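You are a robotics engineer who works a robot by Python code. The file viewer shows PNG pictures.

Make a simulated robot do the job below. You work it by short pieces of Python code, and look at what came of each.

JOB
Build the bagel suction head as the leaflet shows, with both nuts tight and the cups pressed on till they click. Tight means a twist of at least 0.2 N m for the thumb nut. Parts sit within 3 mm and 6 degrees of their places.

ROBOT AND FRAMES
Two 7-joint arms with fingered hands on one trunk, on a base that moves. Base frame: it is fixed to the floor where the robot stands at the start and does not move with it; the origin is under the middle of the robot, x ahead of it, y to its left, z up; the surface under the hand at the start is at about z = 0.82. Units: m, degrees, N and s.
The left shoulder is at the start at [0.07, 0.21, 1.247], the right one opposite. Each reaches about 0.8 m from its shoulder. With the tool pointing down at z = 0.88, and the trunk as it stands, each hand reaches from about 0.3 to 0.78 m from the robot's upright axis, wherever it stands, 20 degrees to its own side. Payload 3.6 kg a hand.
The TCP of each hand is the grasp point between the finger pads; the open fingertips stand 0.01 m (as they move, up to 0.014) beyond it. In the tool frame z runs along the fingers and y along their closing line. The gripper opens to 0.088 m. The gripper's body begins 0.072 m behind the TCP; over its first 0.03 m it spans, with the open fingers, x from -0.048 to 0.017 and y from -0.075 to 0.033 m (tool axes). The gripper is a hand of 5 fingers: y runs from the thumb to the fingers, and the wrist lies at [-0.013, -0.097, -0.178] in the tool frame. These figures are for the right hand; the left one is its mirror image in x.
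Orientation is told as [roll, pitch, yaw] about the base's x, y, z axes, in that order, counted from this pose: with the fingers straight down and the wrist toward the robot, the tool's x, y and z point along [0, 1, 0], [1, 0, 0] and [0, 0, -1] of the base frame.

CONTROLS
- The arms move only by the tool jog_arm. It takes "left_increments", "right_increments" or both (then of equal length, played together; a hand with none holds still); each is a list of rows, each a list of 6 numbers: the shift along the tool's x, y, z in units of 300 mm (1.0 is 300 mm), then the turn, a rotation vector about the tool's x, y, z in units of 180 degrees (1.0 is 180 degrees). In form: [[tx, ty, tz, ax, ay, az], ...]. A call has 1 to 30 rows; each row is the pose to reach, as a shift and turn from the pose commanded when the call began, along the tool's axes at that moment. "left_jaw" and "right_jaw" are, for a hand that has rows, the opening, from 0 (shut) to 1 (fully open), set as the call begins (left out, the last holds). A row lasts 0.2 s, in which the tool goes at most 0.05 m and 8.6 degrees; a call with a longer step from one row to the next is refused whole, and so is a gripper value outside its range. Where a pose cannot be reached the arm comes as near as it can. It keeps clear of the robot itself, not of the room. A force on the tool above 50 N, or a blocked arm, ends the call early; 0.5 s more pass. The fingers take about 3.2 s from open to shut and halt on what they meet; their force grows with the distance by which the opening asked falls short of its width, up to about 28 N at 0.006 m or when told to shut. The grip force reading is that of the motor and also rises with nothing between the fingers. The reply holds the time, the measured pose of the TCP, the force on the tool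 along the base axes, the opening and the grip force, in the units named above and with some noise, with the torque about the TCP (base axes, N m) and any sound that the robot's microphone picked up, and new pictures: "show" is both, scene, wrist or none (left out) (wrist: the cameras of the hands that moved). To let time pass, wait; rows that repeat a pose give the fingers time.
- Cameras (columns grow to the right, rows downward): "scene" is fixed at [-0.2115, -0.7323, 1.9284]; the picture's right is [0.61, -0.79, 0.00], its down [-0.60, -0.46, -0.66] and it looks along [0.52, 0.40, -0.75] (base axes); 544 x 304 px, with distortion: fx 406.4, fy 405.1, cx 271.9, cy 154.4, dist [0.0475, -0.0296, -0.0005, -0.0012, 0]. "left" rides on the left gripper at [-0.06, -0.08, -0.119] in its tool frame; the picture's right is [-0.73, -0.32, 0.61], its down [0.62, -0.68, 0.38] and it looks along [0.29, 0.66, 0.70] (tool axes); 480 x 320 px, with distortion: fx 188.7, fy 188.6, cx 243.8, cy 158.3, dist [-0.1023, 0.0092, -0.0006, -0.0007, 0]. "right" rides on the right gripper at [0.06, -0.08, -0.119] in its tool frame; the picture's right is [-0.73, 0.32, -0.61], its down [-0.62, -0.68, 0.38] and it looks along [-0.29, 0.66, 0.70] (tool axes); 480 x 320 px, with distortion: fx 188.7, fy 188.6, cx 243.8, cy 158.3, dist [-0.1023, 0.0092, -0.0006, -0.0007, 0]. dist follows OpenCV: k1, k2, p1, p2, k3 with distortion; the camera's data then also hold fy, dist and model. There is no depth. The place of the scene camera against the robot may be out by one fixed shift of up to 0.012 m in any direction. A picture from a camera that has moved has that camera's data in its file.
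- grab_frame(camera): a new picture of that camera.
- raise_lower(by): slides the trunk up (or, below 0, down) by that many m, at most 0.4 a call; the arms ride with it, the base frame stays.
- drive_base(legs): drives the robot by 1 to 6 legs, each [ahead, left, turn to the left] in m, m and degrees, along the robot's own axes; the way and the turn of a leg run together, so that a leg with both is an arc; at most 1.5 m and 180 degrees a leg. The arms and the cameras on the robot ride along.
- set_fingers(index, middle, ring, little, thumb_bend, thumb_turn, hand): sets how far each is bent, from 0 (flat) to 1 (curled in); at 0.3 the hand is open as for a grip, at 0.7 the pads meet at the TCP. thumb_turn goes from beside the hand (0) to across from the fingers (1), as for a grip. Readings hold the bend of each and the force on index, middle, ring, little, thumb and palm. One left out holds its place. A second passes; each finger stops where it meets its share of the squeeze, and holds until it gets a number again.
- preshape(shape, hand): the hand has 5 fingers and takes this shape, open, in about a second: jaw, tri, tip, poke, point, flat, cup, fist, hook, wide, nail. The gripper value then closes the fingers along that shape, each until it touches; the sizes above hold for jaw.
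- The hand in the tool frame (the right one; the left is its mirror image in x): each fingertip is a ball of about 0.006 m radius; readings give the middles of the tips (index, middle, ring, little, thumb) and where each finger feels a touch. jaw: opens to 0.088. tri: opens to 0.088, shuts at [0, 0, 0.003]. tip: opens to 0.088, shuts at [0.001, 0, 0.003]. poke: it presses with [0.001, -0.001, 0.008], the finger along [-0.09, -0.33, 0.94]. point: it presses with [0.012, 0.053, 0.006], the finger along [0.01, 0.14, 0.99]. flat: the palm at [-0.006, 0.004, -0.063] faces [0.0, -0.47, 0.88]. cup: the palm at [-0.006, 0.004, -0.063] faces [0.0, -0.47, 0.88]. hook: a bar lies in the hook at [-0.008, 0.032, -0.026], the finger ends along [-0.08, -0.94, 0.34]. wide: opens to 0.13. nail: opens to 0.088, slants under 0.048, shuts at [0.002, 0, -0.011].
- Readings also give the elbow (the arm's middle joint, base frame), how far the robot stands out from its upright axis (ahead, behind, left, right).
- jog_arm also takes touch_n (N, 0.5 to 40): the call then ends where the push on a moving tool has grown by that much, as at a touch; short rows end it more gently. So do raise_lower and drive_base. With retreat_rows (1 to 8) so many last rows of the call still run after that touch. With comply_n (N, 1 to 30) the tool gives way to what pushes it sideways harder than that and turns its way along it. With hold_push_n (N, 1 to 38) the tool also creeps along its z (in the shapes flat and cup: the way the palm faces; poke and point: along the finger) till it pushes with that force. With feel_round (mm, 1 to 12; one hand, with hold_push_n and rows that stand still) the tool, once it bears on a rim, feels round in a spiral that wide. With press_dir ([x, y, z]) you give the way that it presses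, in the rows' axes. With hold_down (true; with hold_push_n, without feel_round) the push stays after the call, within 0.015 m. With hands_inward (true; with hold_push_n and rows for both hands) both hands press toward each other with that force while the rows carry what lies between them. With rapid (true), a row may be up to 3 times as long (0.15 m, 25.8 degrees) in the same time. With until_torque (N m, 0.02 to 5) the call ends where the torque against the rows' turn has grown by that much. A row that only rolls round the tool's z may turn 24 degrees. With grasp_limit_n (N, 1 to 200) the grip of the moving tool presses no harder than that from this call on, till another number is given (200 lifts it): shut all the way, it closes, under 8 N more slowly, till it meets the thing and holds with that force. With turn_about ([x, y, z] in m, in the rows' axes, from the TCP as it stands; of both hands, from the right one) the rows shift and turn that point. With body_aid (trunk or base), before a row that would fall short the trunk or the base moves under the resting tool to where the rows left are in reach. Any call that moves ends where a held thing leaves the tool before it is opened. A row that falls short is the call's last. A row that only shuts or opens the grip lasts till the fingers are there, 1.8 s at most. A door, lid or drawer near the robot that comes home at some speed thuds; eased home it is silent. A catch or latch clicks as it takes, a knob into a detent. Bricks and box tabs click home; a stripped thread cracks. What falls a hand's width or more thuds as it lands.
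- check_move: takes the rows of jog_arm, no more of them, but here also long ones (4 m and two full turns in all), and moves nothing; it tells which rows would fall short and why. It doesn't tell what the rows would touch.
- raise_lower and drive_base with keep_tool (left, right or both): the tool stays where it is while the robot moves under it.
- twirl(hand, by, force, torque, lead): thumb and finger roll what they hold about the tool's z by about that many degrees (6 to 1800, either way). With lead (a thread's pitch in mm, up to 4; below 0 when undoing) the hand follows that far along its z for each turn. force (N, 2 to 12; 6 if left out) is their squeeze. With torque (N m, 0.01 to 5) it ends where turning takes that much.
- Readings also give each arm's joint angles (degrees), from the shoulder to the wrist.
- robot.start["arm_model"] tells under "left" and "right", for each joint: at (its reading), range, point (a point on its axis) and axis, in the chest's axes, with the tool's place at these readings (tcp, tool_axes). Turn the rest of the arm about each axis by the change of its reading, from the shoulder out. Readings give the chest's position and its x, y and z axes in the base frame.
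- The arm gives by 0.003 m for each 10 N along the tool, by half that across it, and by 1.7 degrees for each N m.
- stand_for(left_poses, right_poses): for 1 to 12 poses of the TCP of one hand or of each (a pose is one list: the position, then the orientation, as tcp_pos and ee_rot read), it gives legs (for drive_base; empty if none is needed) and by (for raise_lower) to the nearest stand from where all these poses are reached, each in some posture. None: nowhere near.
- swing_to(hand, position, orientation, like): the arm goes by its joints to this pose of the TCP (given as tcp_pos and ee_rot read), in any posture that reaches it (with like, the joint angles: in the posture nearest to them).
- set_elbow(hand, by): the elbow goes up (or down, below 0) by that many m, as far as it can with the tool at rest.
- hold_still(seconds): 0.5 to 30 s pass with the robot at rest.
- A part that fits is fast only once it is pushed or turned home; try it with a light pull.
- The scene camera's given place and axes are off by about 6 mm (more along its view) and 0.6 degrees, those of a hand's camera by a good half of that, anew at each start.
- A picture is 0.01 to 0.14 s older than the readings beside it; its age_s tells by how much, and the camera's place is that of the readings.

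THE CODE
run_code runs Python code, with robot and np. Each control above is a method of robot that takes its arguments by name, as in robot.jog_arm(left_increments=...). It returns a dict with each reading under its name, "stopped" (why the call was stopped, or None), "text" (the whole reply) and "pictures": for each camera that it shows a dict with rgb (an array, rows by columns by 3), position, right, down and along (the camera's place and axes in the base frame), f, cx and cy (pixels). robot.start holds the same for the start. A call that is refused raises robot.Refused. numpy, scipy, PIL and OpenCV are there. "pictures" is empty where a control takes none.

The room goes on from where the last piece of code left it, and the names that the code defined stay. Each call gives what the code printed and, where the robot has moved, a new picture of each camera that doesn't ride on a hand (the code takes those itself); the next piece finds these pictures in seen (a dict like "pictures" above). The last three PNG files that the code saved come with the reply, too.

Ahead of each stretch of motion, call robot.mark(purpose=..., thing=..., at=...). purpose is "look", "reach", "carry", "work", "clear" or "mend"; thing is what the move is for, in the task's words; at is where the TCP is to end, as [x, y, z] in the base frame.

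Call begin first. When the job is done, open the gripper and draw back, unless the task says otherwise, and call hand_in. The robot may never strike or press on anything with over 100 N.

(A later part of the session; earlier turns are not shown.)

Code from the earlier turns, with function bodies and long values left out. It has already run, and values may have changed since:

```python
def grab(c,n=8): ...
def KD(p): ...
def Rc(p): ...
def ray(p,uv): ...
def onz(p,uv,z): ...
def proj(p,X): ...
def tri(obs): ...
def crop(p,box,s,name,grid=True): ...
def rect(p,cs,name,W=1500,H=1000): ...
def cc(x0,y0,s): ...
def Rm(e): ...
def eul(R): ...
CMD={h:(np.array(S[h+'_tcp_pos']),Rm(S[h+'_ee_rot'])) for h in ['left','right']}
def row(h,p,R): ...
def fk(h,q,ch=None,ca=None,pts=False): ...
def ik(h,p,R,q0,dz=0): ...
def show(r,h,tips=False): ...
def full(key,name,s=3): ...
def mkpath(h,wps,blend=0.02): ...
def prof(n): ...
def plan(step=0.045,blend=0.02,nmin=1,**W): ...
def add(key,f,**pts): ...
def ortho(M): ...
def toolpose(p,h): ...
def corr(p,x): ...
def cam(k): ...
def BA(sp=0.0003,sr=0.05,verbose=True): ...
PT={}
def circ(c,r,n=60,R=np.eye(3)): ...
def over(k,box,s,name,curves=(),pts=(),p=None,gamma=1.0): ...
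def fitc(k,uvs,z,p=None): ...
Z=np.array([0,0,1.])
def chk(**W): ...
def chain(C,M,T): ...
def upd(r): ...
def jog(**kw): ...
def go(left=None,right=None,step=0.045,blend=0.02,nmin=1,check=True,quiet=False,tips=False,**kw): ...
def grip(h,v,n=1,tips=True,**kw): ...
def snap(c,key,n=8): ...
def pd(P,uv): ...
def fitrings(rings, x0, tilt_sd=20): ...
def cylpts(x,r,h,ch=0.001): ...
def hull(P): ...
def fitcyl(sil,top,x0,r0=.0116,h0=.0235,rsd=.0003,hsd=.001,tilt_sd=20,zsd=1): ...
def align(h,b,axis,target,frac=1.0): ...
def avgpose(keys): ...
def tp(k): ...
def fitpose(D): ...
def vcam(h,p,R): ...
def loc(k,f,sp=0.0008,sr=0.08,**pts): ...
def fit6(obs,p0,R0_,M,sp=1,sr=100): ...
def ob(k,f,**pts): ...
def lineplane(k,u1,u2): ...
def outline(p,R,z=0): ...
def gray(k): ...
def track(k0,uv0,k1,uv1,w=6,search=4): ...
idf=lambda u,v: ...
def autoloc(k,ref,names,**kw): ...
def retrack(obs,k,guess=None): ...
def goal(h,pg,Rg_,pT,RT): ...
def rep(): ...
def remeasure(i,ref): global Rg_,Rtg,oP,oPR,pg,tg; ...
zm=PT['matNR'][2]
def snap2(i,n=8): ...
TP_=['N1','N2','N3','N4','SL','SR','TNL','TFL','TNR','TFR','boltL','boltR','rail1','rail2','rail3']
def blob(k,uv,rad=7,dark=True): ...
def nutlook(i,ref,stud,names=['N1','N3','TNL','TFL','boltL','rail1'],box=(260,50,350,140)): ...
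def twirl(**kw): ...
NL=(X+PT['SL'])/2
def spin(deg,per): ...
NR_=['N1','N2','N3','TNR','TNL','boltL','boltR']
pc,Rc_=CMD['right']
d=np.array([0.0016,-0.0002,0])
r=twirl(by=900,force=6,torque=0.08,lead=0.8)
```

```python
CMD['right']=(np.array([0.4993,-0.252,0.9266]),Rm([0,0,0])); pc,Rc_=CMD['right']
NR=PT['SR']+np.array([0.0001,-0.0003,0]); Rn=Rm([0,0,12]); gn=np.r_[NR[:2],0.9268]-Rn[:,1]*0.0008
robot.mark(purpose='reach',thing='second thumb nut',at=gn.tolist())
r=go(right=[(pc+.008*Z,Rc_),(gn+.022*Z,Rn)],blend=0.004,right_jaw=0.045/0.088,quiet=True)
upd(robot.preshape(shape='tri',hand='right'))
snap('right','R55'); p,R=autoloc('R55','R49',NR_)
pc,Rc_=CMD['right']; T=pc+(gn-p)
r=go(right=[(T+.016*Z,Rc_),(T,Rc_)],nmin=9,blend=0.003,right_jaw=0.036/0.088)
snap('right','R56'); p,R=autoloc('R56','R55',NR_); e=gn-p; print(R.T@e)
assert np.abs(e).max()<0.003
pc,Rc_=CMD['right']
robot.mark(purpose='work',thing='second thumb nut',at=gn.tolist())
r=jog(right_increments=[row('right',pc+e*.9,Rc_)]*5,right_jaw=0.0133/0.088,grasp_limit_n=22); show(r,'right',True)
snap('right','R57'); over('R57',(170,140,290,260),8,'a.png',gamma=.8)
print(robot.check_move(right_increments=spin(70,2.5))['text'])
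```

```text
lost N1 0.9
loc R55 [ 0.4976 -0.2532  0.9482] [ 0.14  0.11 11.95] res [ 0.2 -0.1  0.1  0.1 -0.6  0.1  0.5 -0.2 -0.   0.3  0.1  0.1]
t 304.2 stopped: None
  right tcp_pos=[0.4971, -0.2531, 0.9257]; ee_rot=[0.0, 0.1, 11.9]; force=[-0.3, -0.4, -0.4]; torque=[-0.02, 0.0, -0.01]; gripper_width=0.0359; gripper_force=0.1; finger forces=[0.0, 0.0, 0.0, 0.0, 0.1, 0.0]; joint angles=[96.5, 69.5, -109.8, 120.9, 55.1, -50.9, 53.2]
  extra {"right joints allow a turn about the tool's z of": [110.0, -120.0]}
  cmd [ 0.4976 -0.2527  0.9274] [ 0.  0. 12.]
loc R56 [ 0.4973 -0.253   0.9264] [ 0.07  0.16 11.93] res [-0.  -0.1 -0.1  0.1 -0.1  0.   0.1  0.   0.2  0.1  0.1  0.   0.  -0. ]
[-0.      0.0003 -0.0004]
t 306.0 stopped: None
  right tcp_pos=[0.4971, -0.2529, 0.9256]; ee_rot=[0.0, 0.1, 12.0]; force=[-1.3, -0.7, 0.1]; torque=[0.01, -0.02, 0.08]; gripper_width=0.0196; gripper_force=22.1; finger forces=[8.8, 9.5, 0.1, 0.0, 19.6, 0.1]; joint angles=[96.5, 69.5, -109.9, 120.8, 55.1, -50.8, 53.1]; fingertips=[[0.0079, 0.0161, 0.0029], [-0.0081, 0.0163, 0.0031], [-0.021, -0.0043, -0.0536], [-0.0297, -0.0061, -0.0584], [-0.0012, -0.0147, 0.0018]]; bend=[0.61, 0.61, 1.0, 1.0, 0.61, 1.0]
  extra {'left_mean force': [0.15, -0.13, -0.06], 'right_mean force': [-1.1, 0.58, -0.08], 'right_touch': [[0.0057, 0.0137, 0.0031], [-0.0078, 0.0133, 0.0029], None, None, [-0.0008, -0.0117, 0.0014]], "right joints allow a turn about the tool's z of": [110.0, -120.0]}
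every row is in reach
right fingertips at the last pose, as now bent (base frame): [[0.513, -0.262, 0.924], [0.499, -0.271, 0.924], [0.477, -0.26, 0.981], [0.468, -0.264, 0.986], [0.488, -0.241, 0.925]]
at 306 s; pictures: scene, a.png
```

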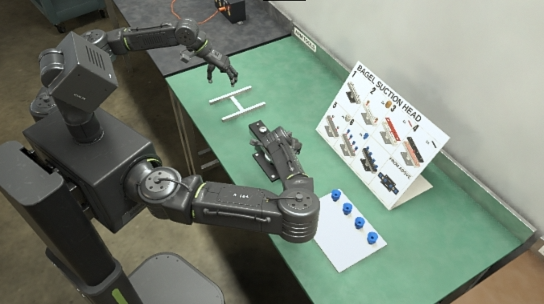

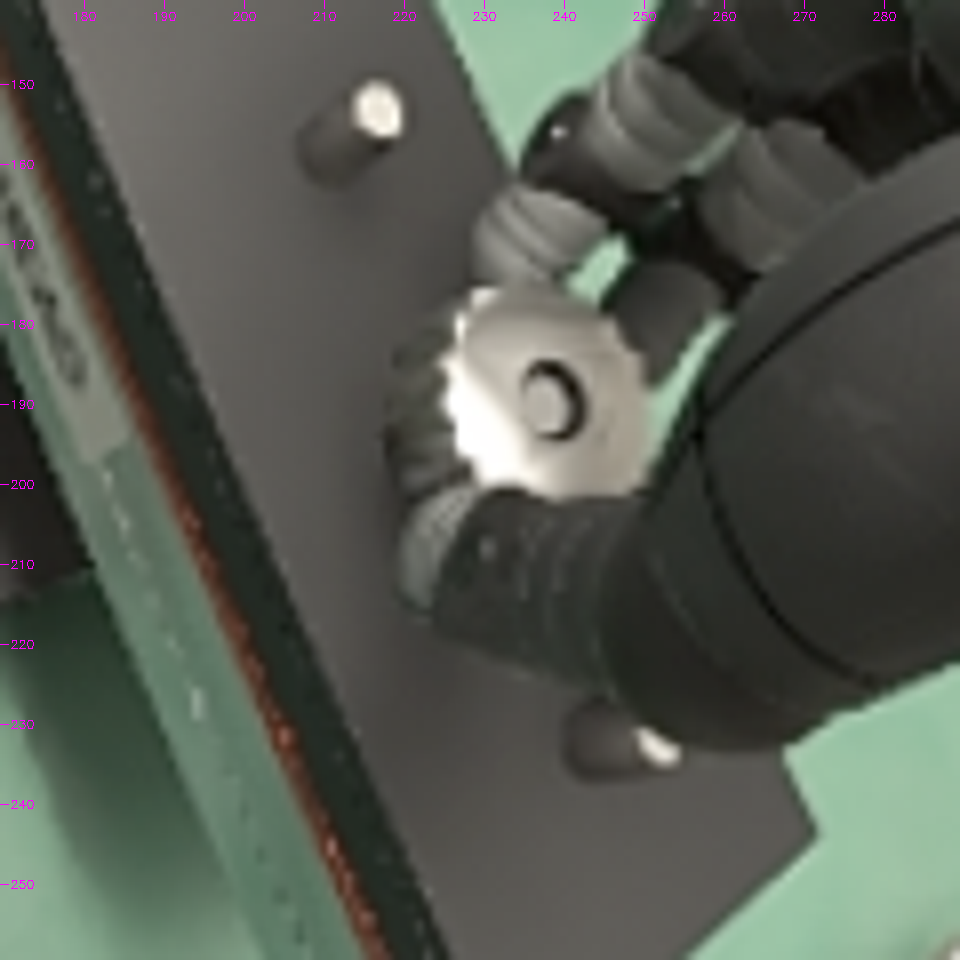

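```python
r=jog(right_increments=spin(72,3),until_torque=0.24,turn_about=[0,0.001,0]); show(r,'right',True)
snap('right','R58'); over('R58',(170,140,290,260),8,'a.png',gamma=.8)
print(CMD['right'][0],eul(CMD['right'][1]))
```

```text
t 310.5 stopped: stopped in row 13 (right hand): the torque grew by the amount asked; the commanded pose is now the measured one
  right tcp_pos=[0.4972, -0.2511, 0.9268]; ee_rot=[-0.1, -0.1, -23.5]; force=[-0.3, 3.3, 0.4]; torque=[-0.02, -0.04, 0.24]; gripper_width=0.0186; gripper_force=22.9; finger forces=[14.1, 10.3, 0.0, 0.1, 20.8, 0.0]; joint angles=[95.6, 60.1, -109.5, 123.0, 45.8, -77.1, 95.9]; fingertips=[[0.0068, 0.0155, 0.0031], [-0.0076, 0.0172, 0.0027], [-0.0213, -0.0035, -0.0553], [-0.0314, -0.0052, -0.0592], [-0.0001, -0.0146, 0.0018]]; bend=[0.61, 0.61, 1.0, 1.0, 0.6, 1.0]
  extra {'right_touch': [[0.005, 0.0129, 0.0023], [-0.0053, 0.0138, 0.0036], None, None, [0.0016, -0.0121, 0.0017]], "right joints allow a turn about the tool's z of": [80.0, -160.0], 'stopped in row 13 (right hand)': 'the torque grew by the amount asked; the commanded pose is now the measured one'}
[ 0.4978 -0.2527  0.9267] [ -0.1  -0.1 -23.5]
at 310 s; pictures: scene, a.png
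```

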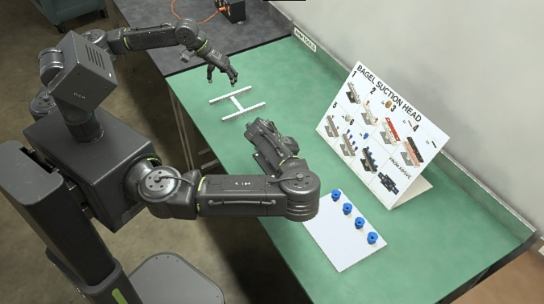

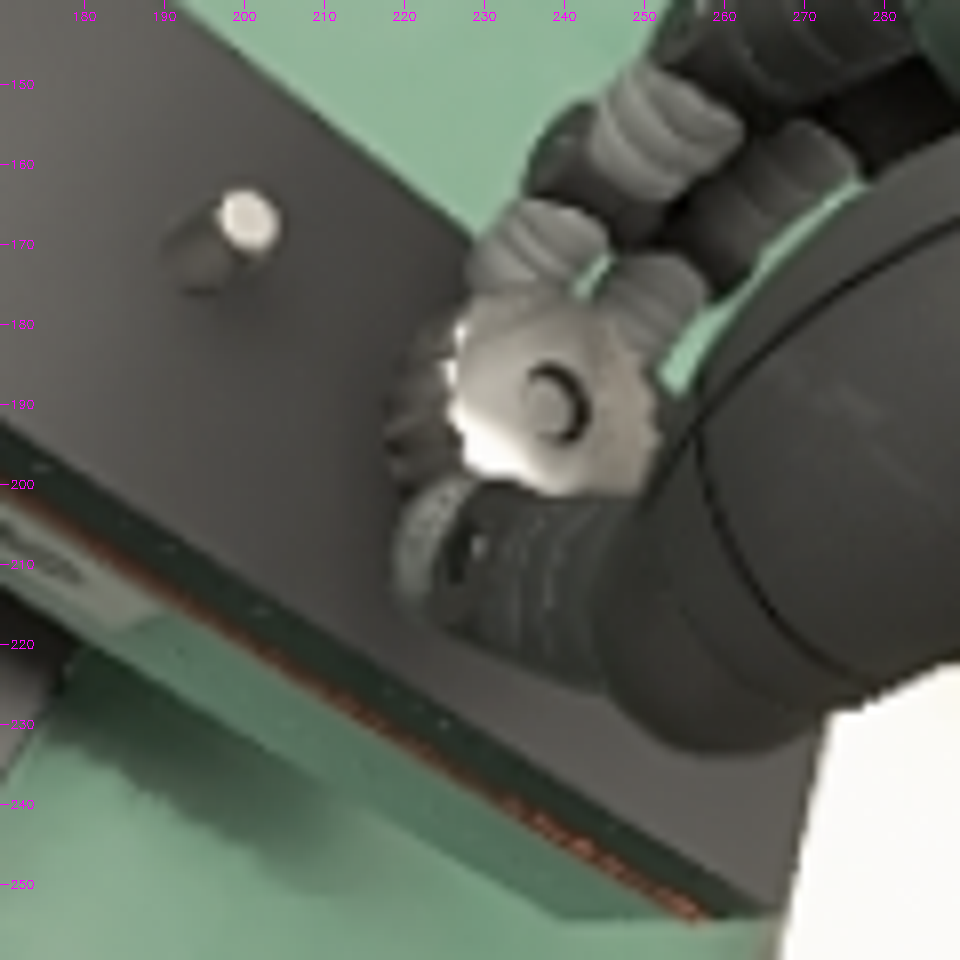

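```python
r=jog(right_increments=spin(14,2),until_torque=0.1,turn_about=[0,0.001,0]); show(r,'right',True)
snap('right','R59'); over('R59',(170,140,290,260),8,'a.png',gamma=.8)
print(CMD['right'][0],eul(CMD['right'][1]))
c=PT['cup2']
prof_=[(0,.0072),(.011,.0072),(.017,.0135),(.021,.010),(.025,.0135),(.029,.010),(.037,.016)]
over('R3',(170,15,225,75),16,'b.png',[circ(np.r_[c[:2],zm+z],r_) for z,r_ in prof_])
over('R9',(240,78,290,125),20,'c.png',[circ(np.r_[c[:2],zm+z],r_) for z,r_ in prof_[::2]],gamma=.7)
print([PT['cup%d'%i] for i in(1,2,3,4)])
```

```text
t 313.3 stopped: None
  right tcp_pos=[0.5042, -0.2528, 0.9271]; ee_rot=[0.2, -0.4, -37.7]; force=[18.0, 3.1, 0.5]; torque=[-0.01, 0.04, 0.02]; gripper_width=0.0121; gripper_force=4.2; finger forces=[0.0, 4.4, 0.0, 0.0, 15.7, 0.0]; joint angles=[106.5, 52.0, -122.5, 120.8, 51.8, -80.8, 114.4]; fingertips=[[0.0077, 0.011, 0.0034], [-0.0071, 0.0128, 0.0028], [-0.0211, -0.0026, -0.0549], [-0.0314, -0.0052, -0.0592], [0.0133, 0.007, -0.0061]]; bend=[0.66, 0.64, 1.0, 1.0, 0.77, 0.95]
  extra {'right_touch': [None, [-0.0057, 0.0083, 0.0023], None, None, [0.0094, 0.0048, -0.0002]], "right joints allow a turn about the tool's z of": [60.0, -70.0]}
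[ 0.4978 -0.2527  0.9267] [ -0.0728  -0.1212 -37.5   ]
[array([ 0.5192, -0.4387,  0.8651]), array([ 0.4968, -0.4944,  0.8651]), array([ 0.4744, -0.55  ,  0.8651]), array([ 0.4509, -0.6056,  0.8651])]
at 313 s; pictures: scene, a.png, b.png, c.png
```

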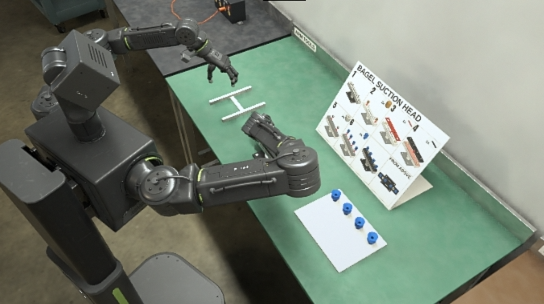

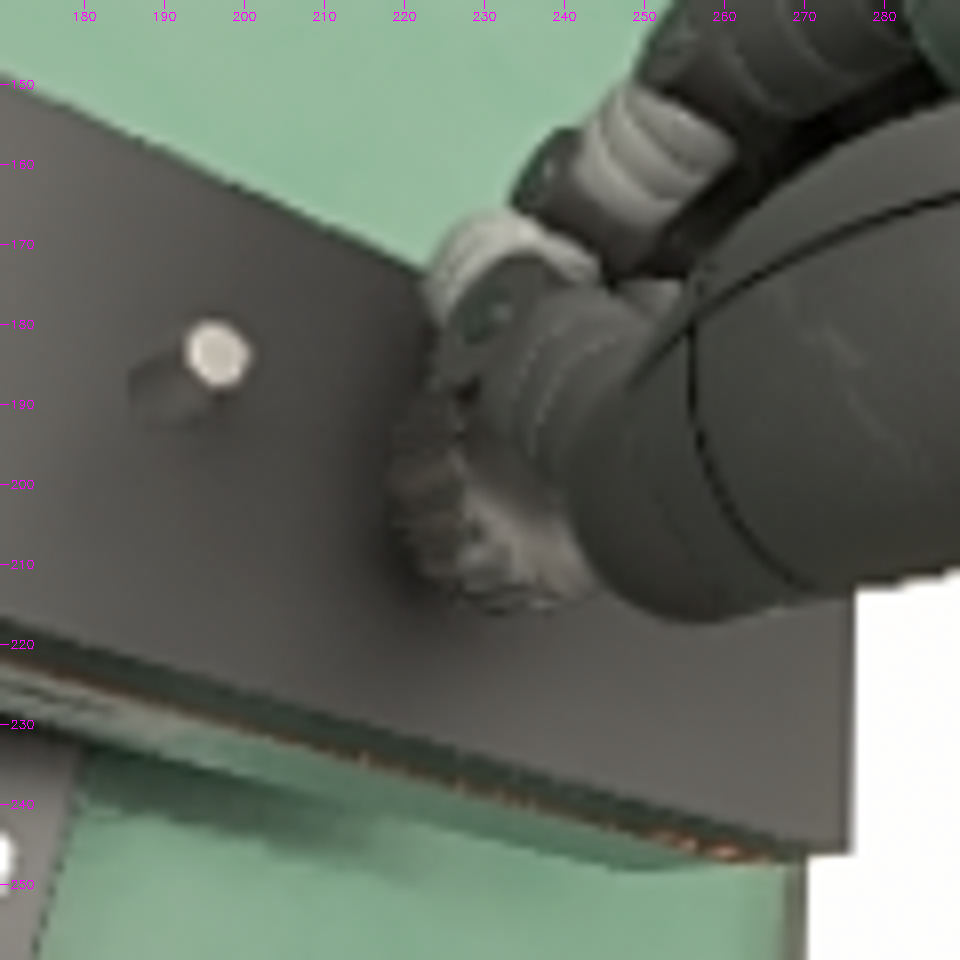

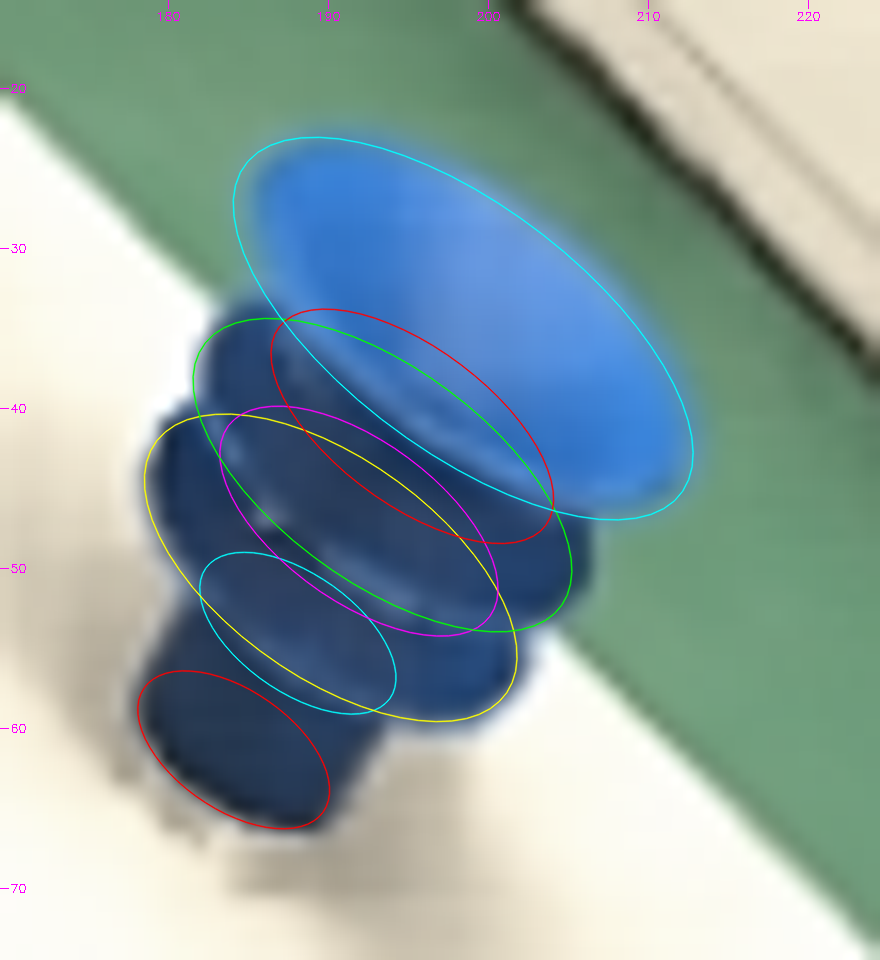

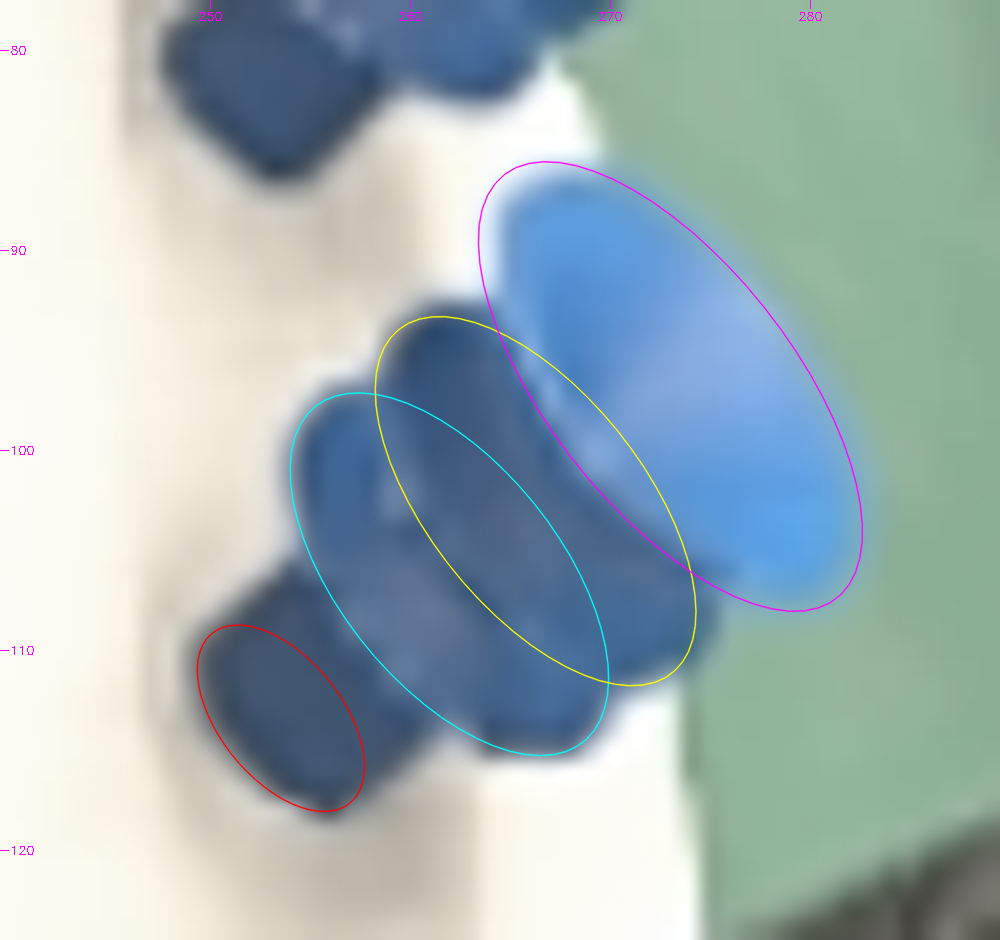

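```python
pc,Rc_=CMD['right']; Rn=Rm([0,0,18]); gn=np.r_[NR[:2],0.926]-Rn[:,1]*0.0008
robot.mark(purpose='mend',thing='second thumb nut',at=gn.tolist())
r=go(right=[(pc+np.array([.007,.001,.005]),Rc_),(pc+np.array([.007,.001,.022]),Rc_),(gn+.022*Z,Rn)],step=0.03,blend=0.003,tips=True)
snap('right','R60'); p,R=autoloc('R60','R55',NR_)
over('R60',(100,20,320,280),4,'a.png',pts=[PT[n] for n in TP_],gamma=.8)
```

```text
t 314.6 stopped: stopped in row 4 (right hand): the held thing left the tool; the commanded pose is now the measured one
  right tcp_pos=[0.5028, -0.25, 0.949]; ee_rot=[-0.1, -0.3, -29.4]; force=[0.5, 0.1, 0.0]; torque=[0.0, 0.03, -0.01]; gripper_width=0.0133; gripper_force=0.1; finger forces=[0.0, 0.0, 0.1, 0.0, 0.0, 0.1]; joint angles=[113.7, 53.2, -127.2, 122.1, 53.7, -74.2, 106.3]; fingertips=[[0.007, 0.0119, 0.0026], [-0.0071, 0.0114, 0.0034], [-0.0205, -0.0069, -0.0468], [-0.0307, -0.0068, -0.0517], [-0.0003, -0.0126, 0.002]]; bend=[0.64, 0.64, 0.95, 0.97, 0.64, 1.0]
  extra {"right joints allow a turn about the tool's z of": [70.0, -60.0], 'stopped in row 4 (right hand)': 'the held thing left the tool; the commanded pose is now the measured one'}
  cmd [ 0.5028 -0.25    0.949 ] [ -0.1  -0.3 -29.4]
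  lost N1 0.56
  lost N2 0.73
  lost TNR 0.85
  lost TNL 0.5
  lost boltL 0.71
loc R60 [ 0.5024 -0.251   0.9478] [  0.06  -0.23 -29.33] res [-0.  -0.   0.1 -0.1]
at 315 s; pictures: scene, a.png
```

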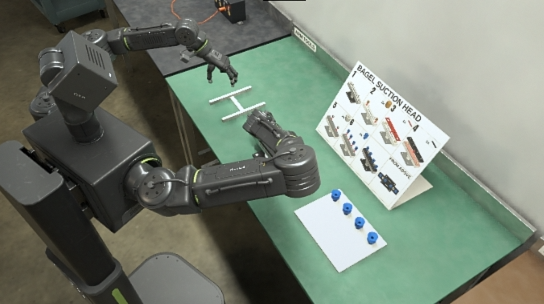

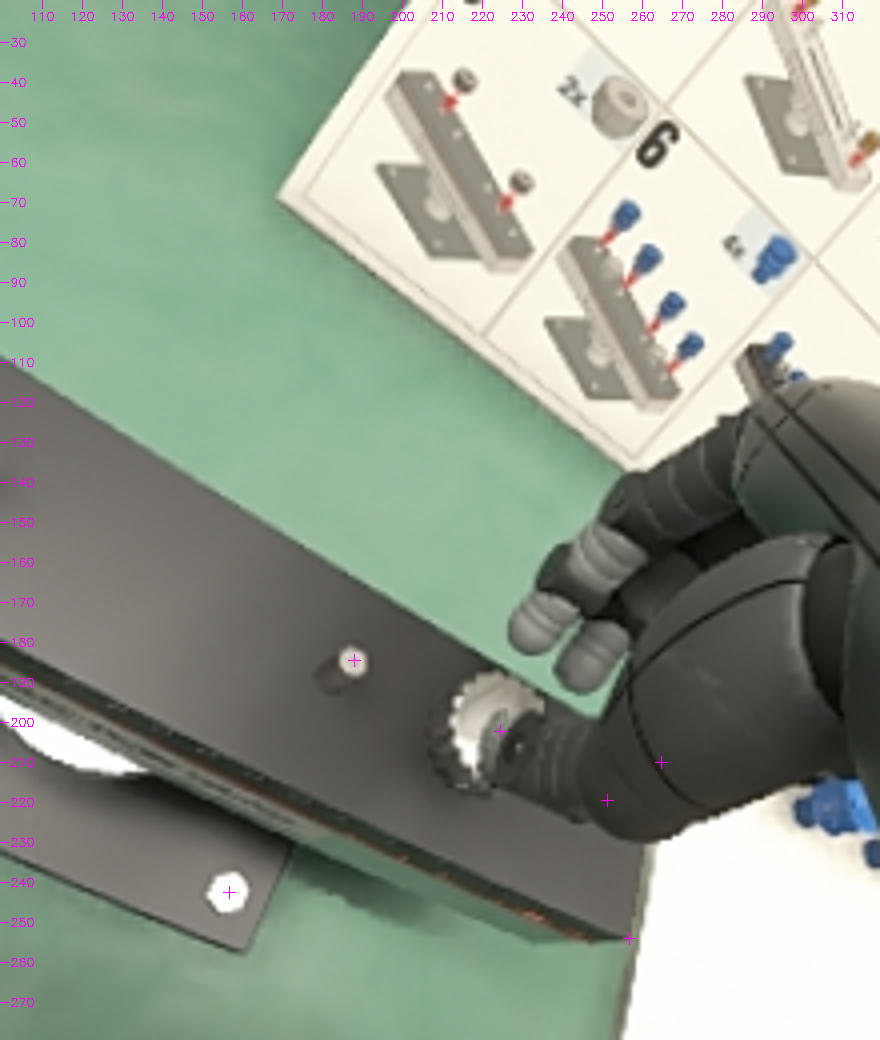

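```python
CMD['right']=(np.array([0.5025,-0.2507,0.9482]),Rm([-0.05,-.3,-29.4]))
r=go(right=[(gn+.02*Z,Rn),(gn+.0005*Z,Rn)],step=0.04,blend=0.006,right_jaw=0.038/0.088)
snap('right','R61'); p,R=autoloc('R61','R56',NR_); e=gn-p; print(R.T@e)
assert np.abs(e).max()<0.004
pc,Rc_=CMD['right']
robot.mark(purpose='work',thing='second thumb nut',at=gn.tolist())
r=jog(right_increments=[row('right',pc+e*.85,Rc_)]*6,right_jaw=0.0133/0.088,grasp_limit_n=22); show(r,'right',True)
snap('right','R62'); over('R62',(170,140,290,260),8,'a.png',gamma=.8)
```

```text
t 317.2 stopped: None
  right tcp_pos=[0.4975, -0.2534, 0.9269]; ee_rot=[-0.1, 0.0, 18.1]; force=[0.5, 0.1, -0.3]; torque=[-0.01, 0.0, 0.01]; gripper_width=0.0379; gripper_force=0.0; finger forces=[0.0, 0.0, 0.0, 0.1, 0.0, 0.0]; joint angles=[106.5, 68.5, -122.0, 119.3, 59.4, -43.3, 46.8]
  extra {"right joints allow a turn about the tool's z of": [120.0, -120.0]}
  cmd [ 0.4976 -0.253   0.9265] [ 0.  0. 18.]
loc R61 [ 0.4976 -0.2536  0.9263] [-0.09 -0.01 18.  ] res [ 0.1  0.1  0.1  0.3  0.1  0.2 -0.6 -0.2  0.5 -0.7 -0.   0.4  0.1  0.2]
[0.0006 0.0002 0.0003]
t 319.1 stopped: None
  right tcp_pos=[0.4973, -0.2525, 0.9263]; ee_rot=[0.0, 0.0, 18.0]; force=[-0.5, -0.6, -0.7]; torque=[-0.02, 0.01, -0.03]; gripper_width=0.0185; gripper_force=22.0; finger forces=[9.7, 9.3, 0.0, 0.1, 19.6, 0.0]; joint angles=[106.4, 68.4, -121.9, 119.4, 59.2, -43.4, 47.2]; fingertips=[[0.0075, 0.0145, 0.0036], [-0.0083, 0.0149, 0.0028], [-0.0202, -0.0052, -0.0534], [-0.0309, -0.0047, -0.0597], [0.0012, -0.0154, 0.0028]]; bend=[0.62, 0.62, 1.0, 1.0, 0.61, 1.0]
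  extra {'left_mean force': [0.09, -0.22, 0.15], 'right_mean force': [0.25, -0.48, -0.01], 'right_touch': [[0.0074, 0.0111, 0.003], [-0.0061, 0.0131, 0.0023], None, None, [-0.0005, -0.0121, 0.0024]], "right joints allow a turn about the tool's z of": [120.0, -120.0]}
at 319 s; pictures: scene, a.png
```

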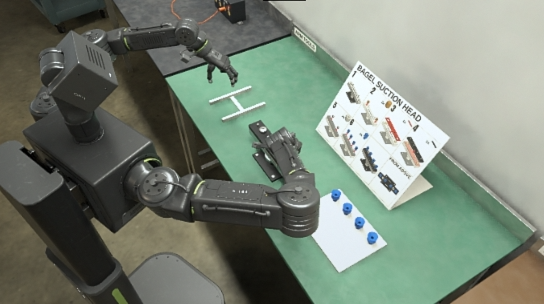

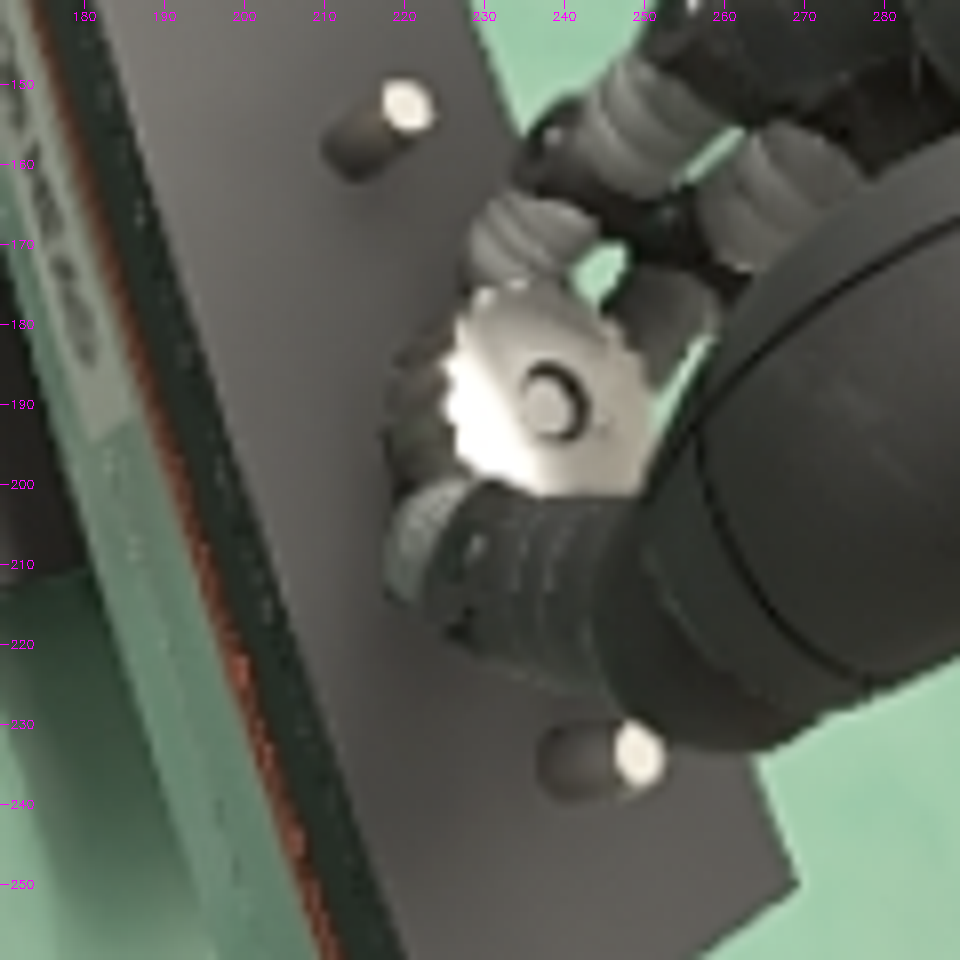

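```python
r=jog(right_increments=spin(28,2),until_torque=0.3,turn_about=[0,0.0008,0]); show(r,'right',True)
snap('right','R63'); over('R63',(170,140,290,260),8,'a.png',gamma=.8)
print(CMD['right'][0],eul(CMD['right'][1]))
```

```text
t 322.6 stopped: stopped in row 12 (right hand): the torque grew by the amount asked; the commanded pose is now the measured one
  right tcp_pos=[0.4976, -0.2504, 0.9262]; ee_rot=[0.2, 0.1, -3.1]; force=[1.5, 1.1, 0.1]; torque=[-0.01, 0.0, 0.31]; gripper_width=0.0173; gripper_force=16.8; finger forces=[12.2, 8.6, 0.1, 0.0, 17.7, 0.0]; joint angles=[102.5, 64.9, -117.6, 123.1, 47.8, -59.2, 76.4]; fingertips=[[0.0086, 0.0141, 0.0032], [-0.0074, 0.0176, 0.0037], [-0.0212, -0.0047, -0.055], [-0.0301, -0.0036, -0.0593], [-0.0022, -0.0152, 0.0018]]; bend=[0.63, 0.6, 1.0, 1.0, 0.6, 1.0]
  extra {'right_touch': [[0.0069, 0.0122, 0.0031], [-0.0059, 0.014, 0.0045], None, None, [-0.0018, -0.0119, 0.0022]], "right joints allow a turn about the tool's z of": [100.0, -140.0], 'stopped in row 12 (right hand)': 'the torque grew by the amount asked; the commanded pose is now the measured one'}
[ 0.4976 -0.2525  0.9262] [ 0.2  0.1 -3.1]
at 323 s; pictures: scene, a.png
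```

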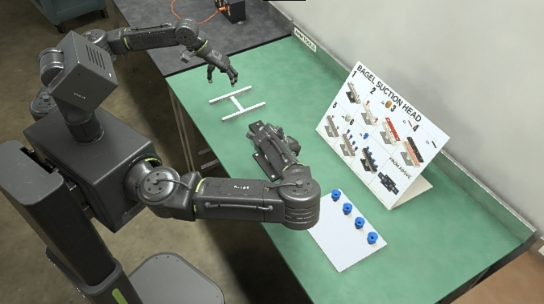

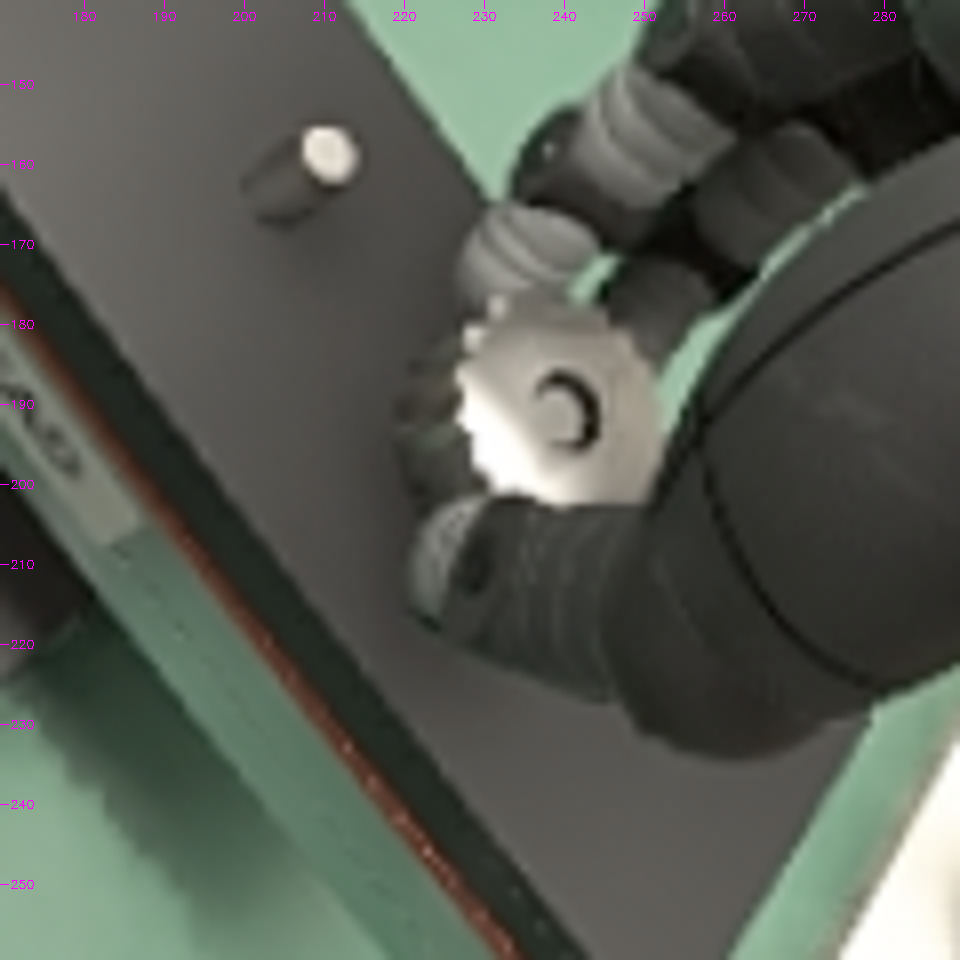

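```python
CMD['right']=(np.array([0.4977,-0.2512,0.9262]),Rm([0.15,0.05,-3.1])); pc,Rc_=CMD['right']
robot.mark(purpose='clear',thing='second thumb nut',at=(pc+.026*Z).tolist())
r=grip('right',0.038/0.088,tips=False)
Rn=Rm([0,0,15]); gn=np.r_[NL[:2],0.926]-Rn[:,1]*0.0008
robot.mark(purpose='reach',thing='first thumb nut',at=gn.tolist())
r=go(right=[(pc+.03*Z,Rc_),(gn+.032*Z,Rn),(gn+.001*Z,Rn)],step=0.03,blend=0.008)
snap('right','R64'); p,R=autoloc('R64','R43',['N1','TNL','TFL','boltL','rail1']); e=gn-p; print(R.T@e)
assert np.abs(e).max()<0.004
pc,Rc_=CMD['right']
robot.mark(purpose='work',thing='first thumb nut',at=gn.tolist())
r=jog(right_increments=[row('right',pc+e*.85,Rc_)]*6,right_jaw=0.0133/0.088,grasp_limit_n=22); show(r,'right',True)
snap('right','R65'); over('R65',(170,140,290,260),8,'a.png',gamma=.8)
```

```text
t 324.2 stopped: None
  right tcp_pos=[0.4974, -0.2506, 0.9264]; ee_rot=[0.2, 0.2, -3.4]; force=[0.2, -0.3, 0.1]; torque=[0.04, 0.02, 0.05]; gripper_width=0.0391; gripper_force=0.1; finger forces=[0.0, 0.0, 0.0, 0.1, 0.1, 0.0]; joint angles=[102.5, 64.8, -117.6, 123.1, 47.9, -59.5, 76.8]
  extra {'left_mean force': [-0.09, 0.09, 0.16], 'right_mean force': [0.48, 0.5, -0.25], "right joints allow a turn about the tool's z of": [100.0, -140.0]}
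t 326.7 stopped: None
  right tcp_pos=[0.554, -0.1139, 0.9283]; ee_rot=[0.1, 0.0, 14.6]; force=[-0.5, 0.1, 0.0]; torque=[0.01, -0.01, 0.02]; gripper_width=0.0391; gripper_force=0.0; finger forces=[0.1, 0.0, 0.0, 0.1, 0.0, 0.1]; joint angles=[99.2, 40.5, -113.2, 107.6, 55.3, -52.0, 68.6]
  extra {"right joints allow a turn about the tool's z of": [100.0, -30.0]}
  cmd [ 0.5545 -0.1142  0.927 ] [ 0.  0. 15.]
loc R64 [ 0.5548 -0.1135  0.9288] [ 0.12  0.03 14.67] res [-0.1 -0.   0.  -0.2  0.3  0.2  0.  -0.1 -0.3  0. ]
[-0.0006 -0.0005  0.0028]
t 328.2 stopped: None
  right tcp_pos=[0.5549, -0.1147, 0.9248]; ee_rot=[0.1, 0.0, 14.5]; force=[-0.8, -0.2, 0.4]; torque=[0.02, -0.01, -0.03]; gripper_width=0.0193; gripper_force=21.1; finger forces=[9.9, 8.2, 0.0, 0.0, 20.2, 0.0]; joint angles=[98.8, 40.6, -113.3, 107.6, 54.6, -51.9, 68.9]; fingertips=[[0.0087, 0.0148, 0.0027], [-0.0091, 0.0149, 0.0032], [-0.0211, -0.0056, -0.0517], [-0.03, -0.0066, -0.0564], [0.0011, -0.0157, 0.0022]]; bend=[0.62, 0.62, 1.0, 1.0, 0.6, 1.0]
  extra {'left_mean force': [0.05, -0.09, -0.04], 'right_mean force': [-1.27, 0.24, 0.27], 'right_touch': [[0.0073, 0.0122, 0.0032], [-0.0061, 0.0125, 0.0028], None, None, [-0.0001, -0.0123, 0.0027]], "right joints allow a turn about the tool's z of": [100.0, -30.0]}
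at 328 s; pictures: scene, a.png
```

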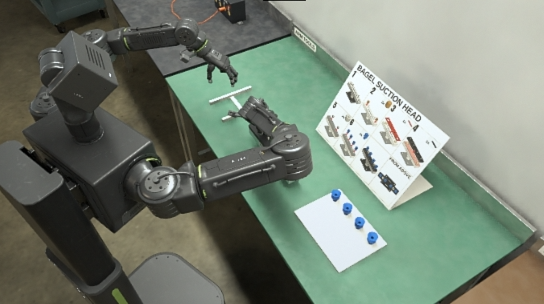

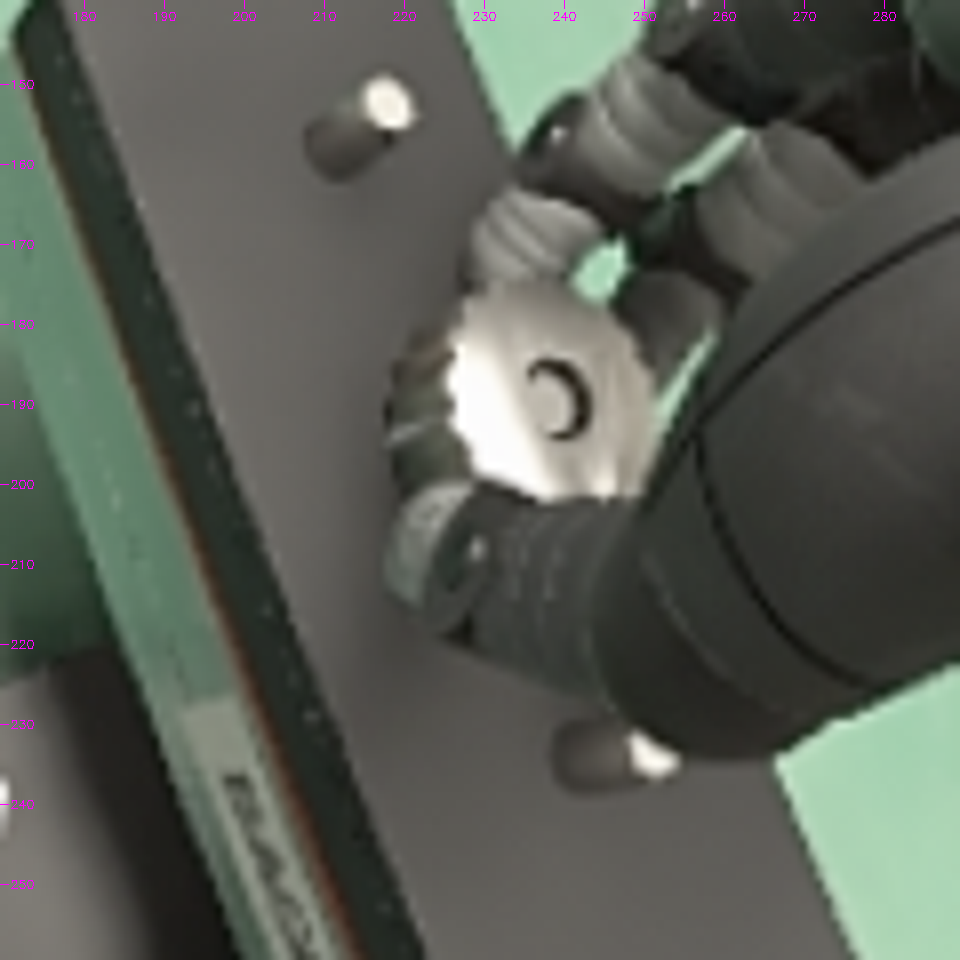

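```python
r=jog(right_increments=spin(26,2),until_torque=0.28,turn_about=[0,0.0008,0]); show(r,'right',True)
print(CMD['right'][0],eul(CMD['right'][1]))
```

```text
t 332.5 stopped: stopped in row 13 (right hand): the torque grew by the amount asked; the commanded pose is now the measured one
  right tcp_pos=[0.5551, -0.1121, 0.9262]; ee_rot=[0.2, -0.1, -9.3]; force=[0.8, 2.6, -0.1]; torque=[0.03, 0.0, 0.33]; gripper_width=0.0181; gripper_force=21.5; finger forces=[17.1, 10.2, 0.0, 0.0, 22.0, 0.1]; joint angles=[97.2, 34.8, -111.2, 107.4, 51.3, -69.9, 94.0]; fingertips=[[0.007, 0.0152, 0.0025], [-0.0079, 0.0166, 0.0029], [-0.0212, -0.003, -0.0545], [-0.0316, -0.0046, -0.0592], [-0.002, -0.0156, 0.0024]]; bend=[0.62, 0.62, 1.0, 1.0, 0.6, 1.0]
  extra {'right_touch': [[0.0043, 0.0135, 0.0027], [-0.0072, 0.0138, 0.0027], None, None, [-0.0009, -0.0118, 0.002]], "right joints allow a turn about the tool's z of": [80.0, -50.0], 'stopped in row 13 (right hand)': 'the torque grew by the amount asked; the commanded pose is now the measured one'}
[ 0.5543 -0.1147  0.9262] [ 0.2 -0.1 -9.3]
at 332 s; pictures: scene
```

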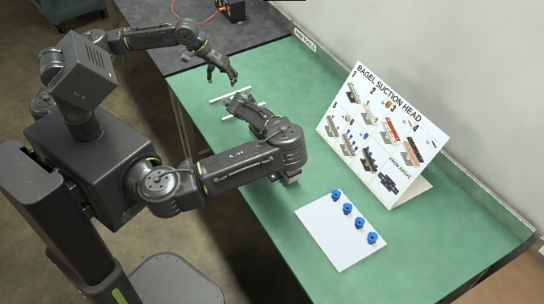

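```python
CMD['right']=(np.array([0.555,-0.113,0.9262]),Rm([0.15,-0.1,-9.3])); pc,Rc_=CMD['right']
robot.mark(purpose='clear',thing='first thumb nut',at=(pc+.04*Z).tolist())
r=grip('right',0.046/0.088,tips=False)
CMD['right']=(pc,Rm([0.15,-0.1,r['right_ee_rot'][2]]))
Rq=Rm([0,0,-5]); zc=PT['cup1'][2]-0.037; gc=np.r_[PT['cup1'][:2],zc+0.024]-Rq[:,1]*0.0008; print(gc)
robot.mark(purpose='reach',thing='first suction cup',at=gc.tolist())
r=go(right=[(np.r_[pc[:2],0.975],Rc_),([.51,-.34,.965],Rq),(gc+.07*Z,Rq),(gc+.03*Z,Rq)],blend=0.02)
snap2(66)
over('R66',(20,0,400,320),4,'a.png',pts=[PT[n] for n in PT if n[0] in 'cmlbT'])
over('L66',(260,10,370,160),8,'b.png',pts=[PT[n] for n in TP_],gamma=.8)
print(tp('R66')[0],eul(tp('R66')[1]))
```

```text
t 333.9 stopped: None
  right tcp_pos=[0.5546, -0.1127, 0.9255]; ee_rot=[0.1, 0.1, -9.7]; force=[0.0, 0.2, -0.3]; torque=[-0.04, 0.03, -0.01]; gripper_width=0.0455; gripper_force=0.1; finger forces=[0.0, 0.0, 0.1, 0.1, 0.0, 0.0]; joint angles=[97.3, 34.8, -111.1, 107.3, 51.4, -70.2, 94.3]
  extra {'left_mean force': [0.06, -0.07, -0.04], 'right_mean force': [-0.04, 1.08, -0.23], "right joints allow a turn about the tool's z of": [80.0, -50.0]}
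[ 0.5184 -0.4386  0.8521]
t 337.0 stopped: None
  right tcp_pos=[0.5171, -0.4403, 0.8797]; ee_rot=[0.0, 0.1, -4.9]; force=[0.9, -0.4, -0.3]; torque=[0.02, -0.05, 0.0]; gripper_width=0.0461; gripper_force=0.0; finger forces=[0.0, 0.0, 0.0, 0.1, 0.0, 0.1]; joint angles=[98.5, 79.0, -120.8, 98.7, 62.7, -35.9, 41.1]
  extra {"right joints allow a turn about the tool's z of": [110.0, -10.0]}
  cmd [ 0.5184 -0.4386  0.8821] [ 0.  0. -5.]
[ 0.518  -0.4407  0.878 ] [-0.0075  0.1963 -4.9203]
at 337 s; pictures: scene, a.png, b.png
```

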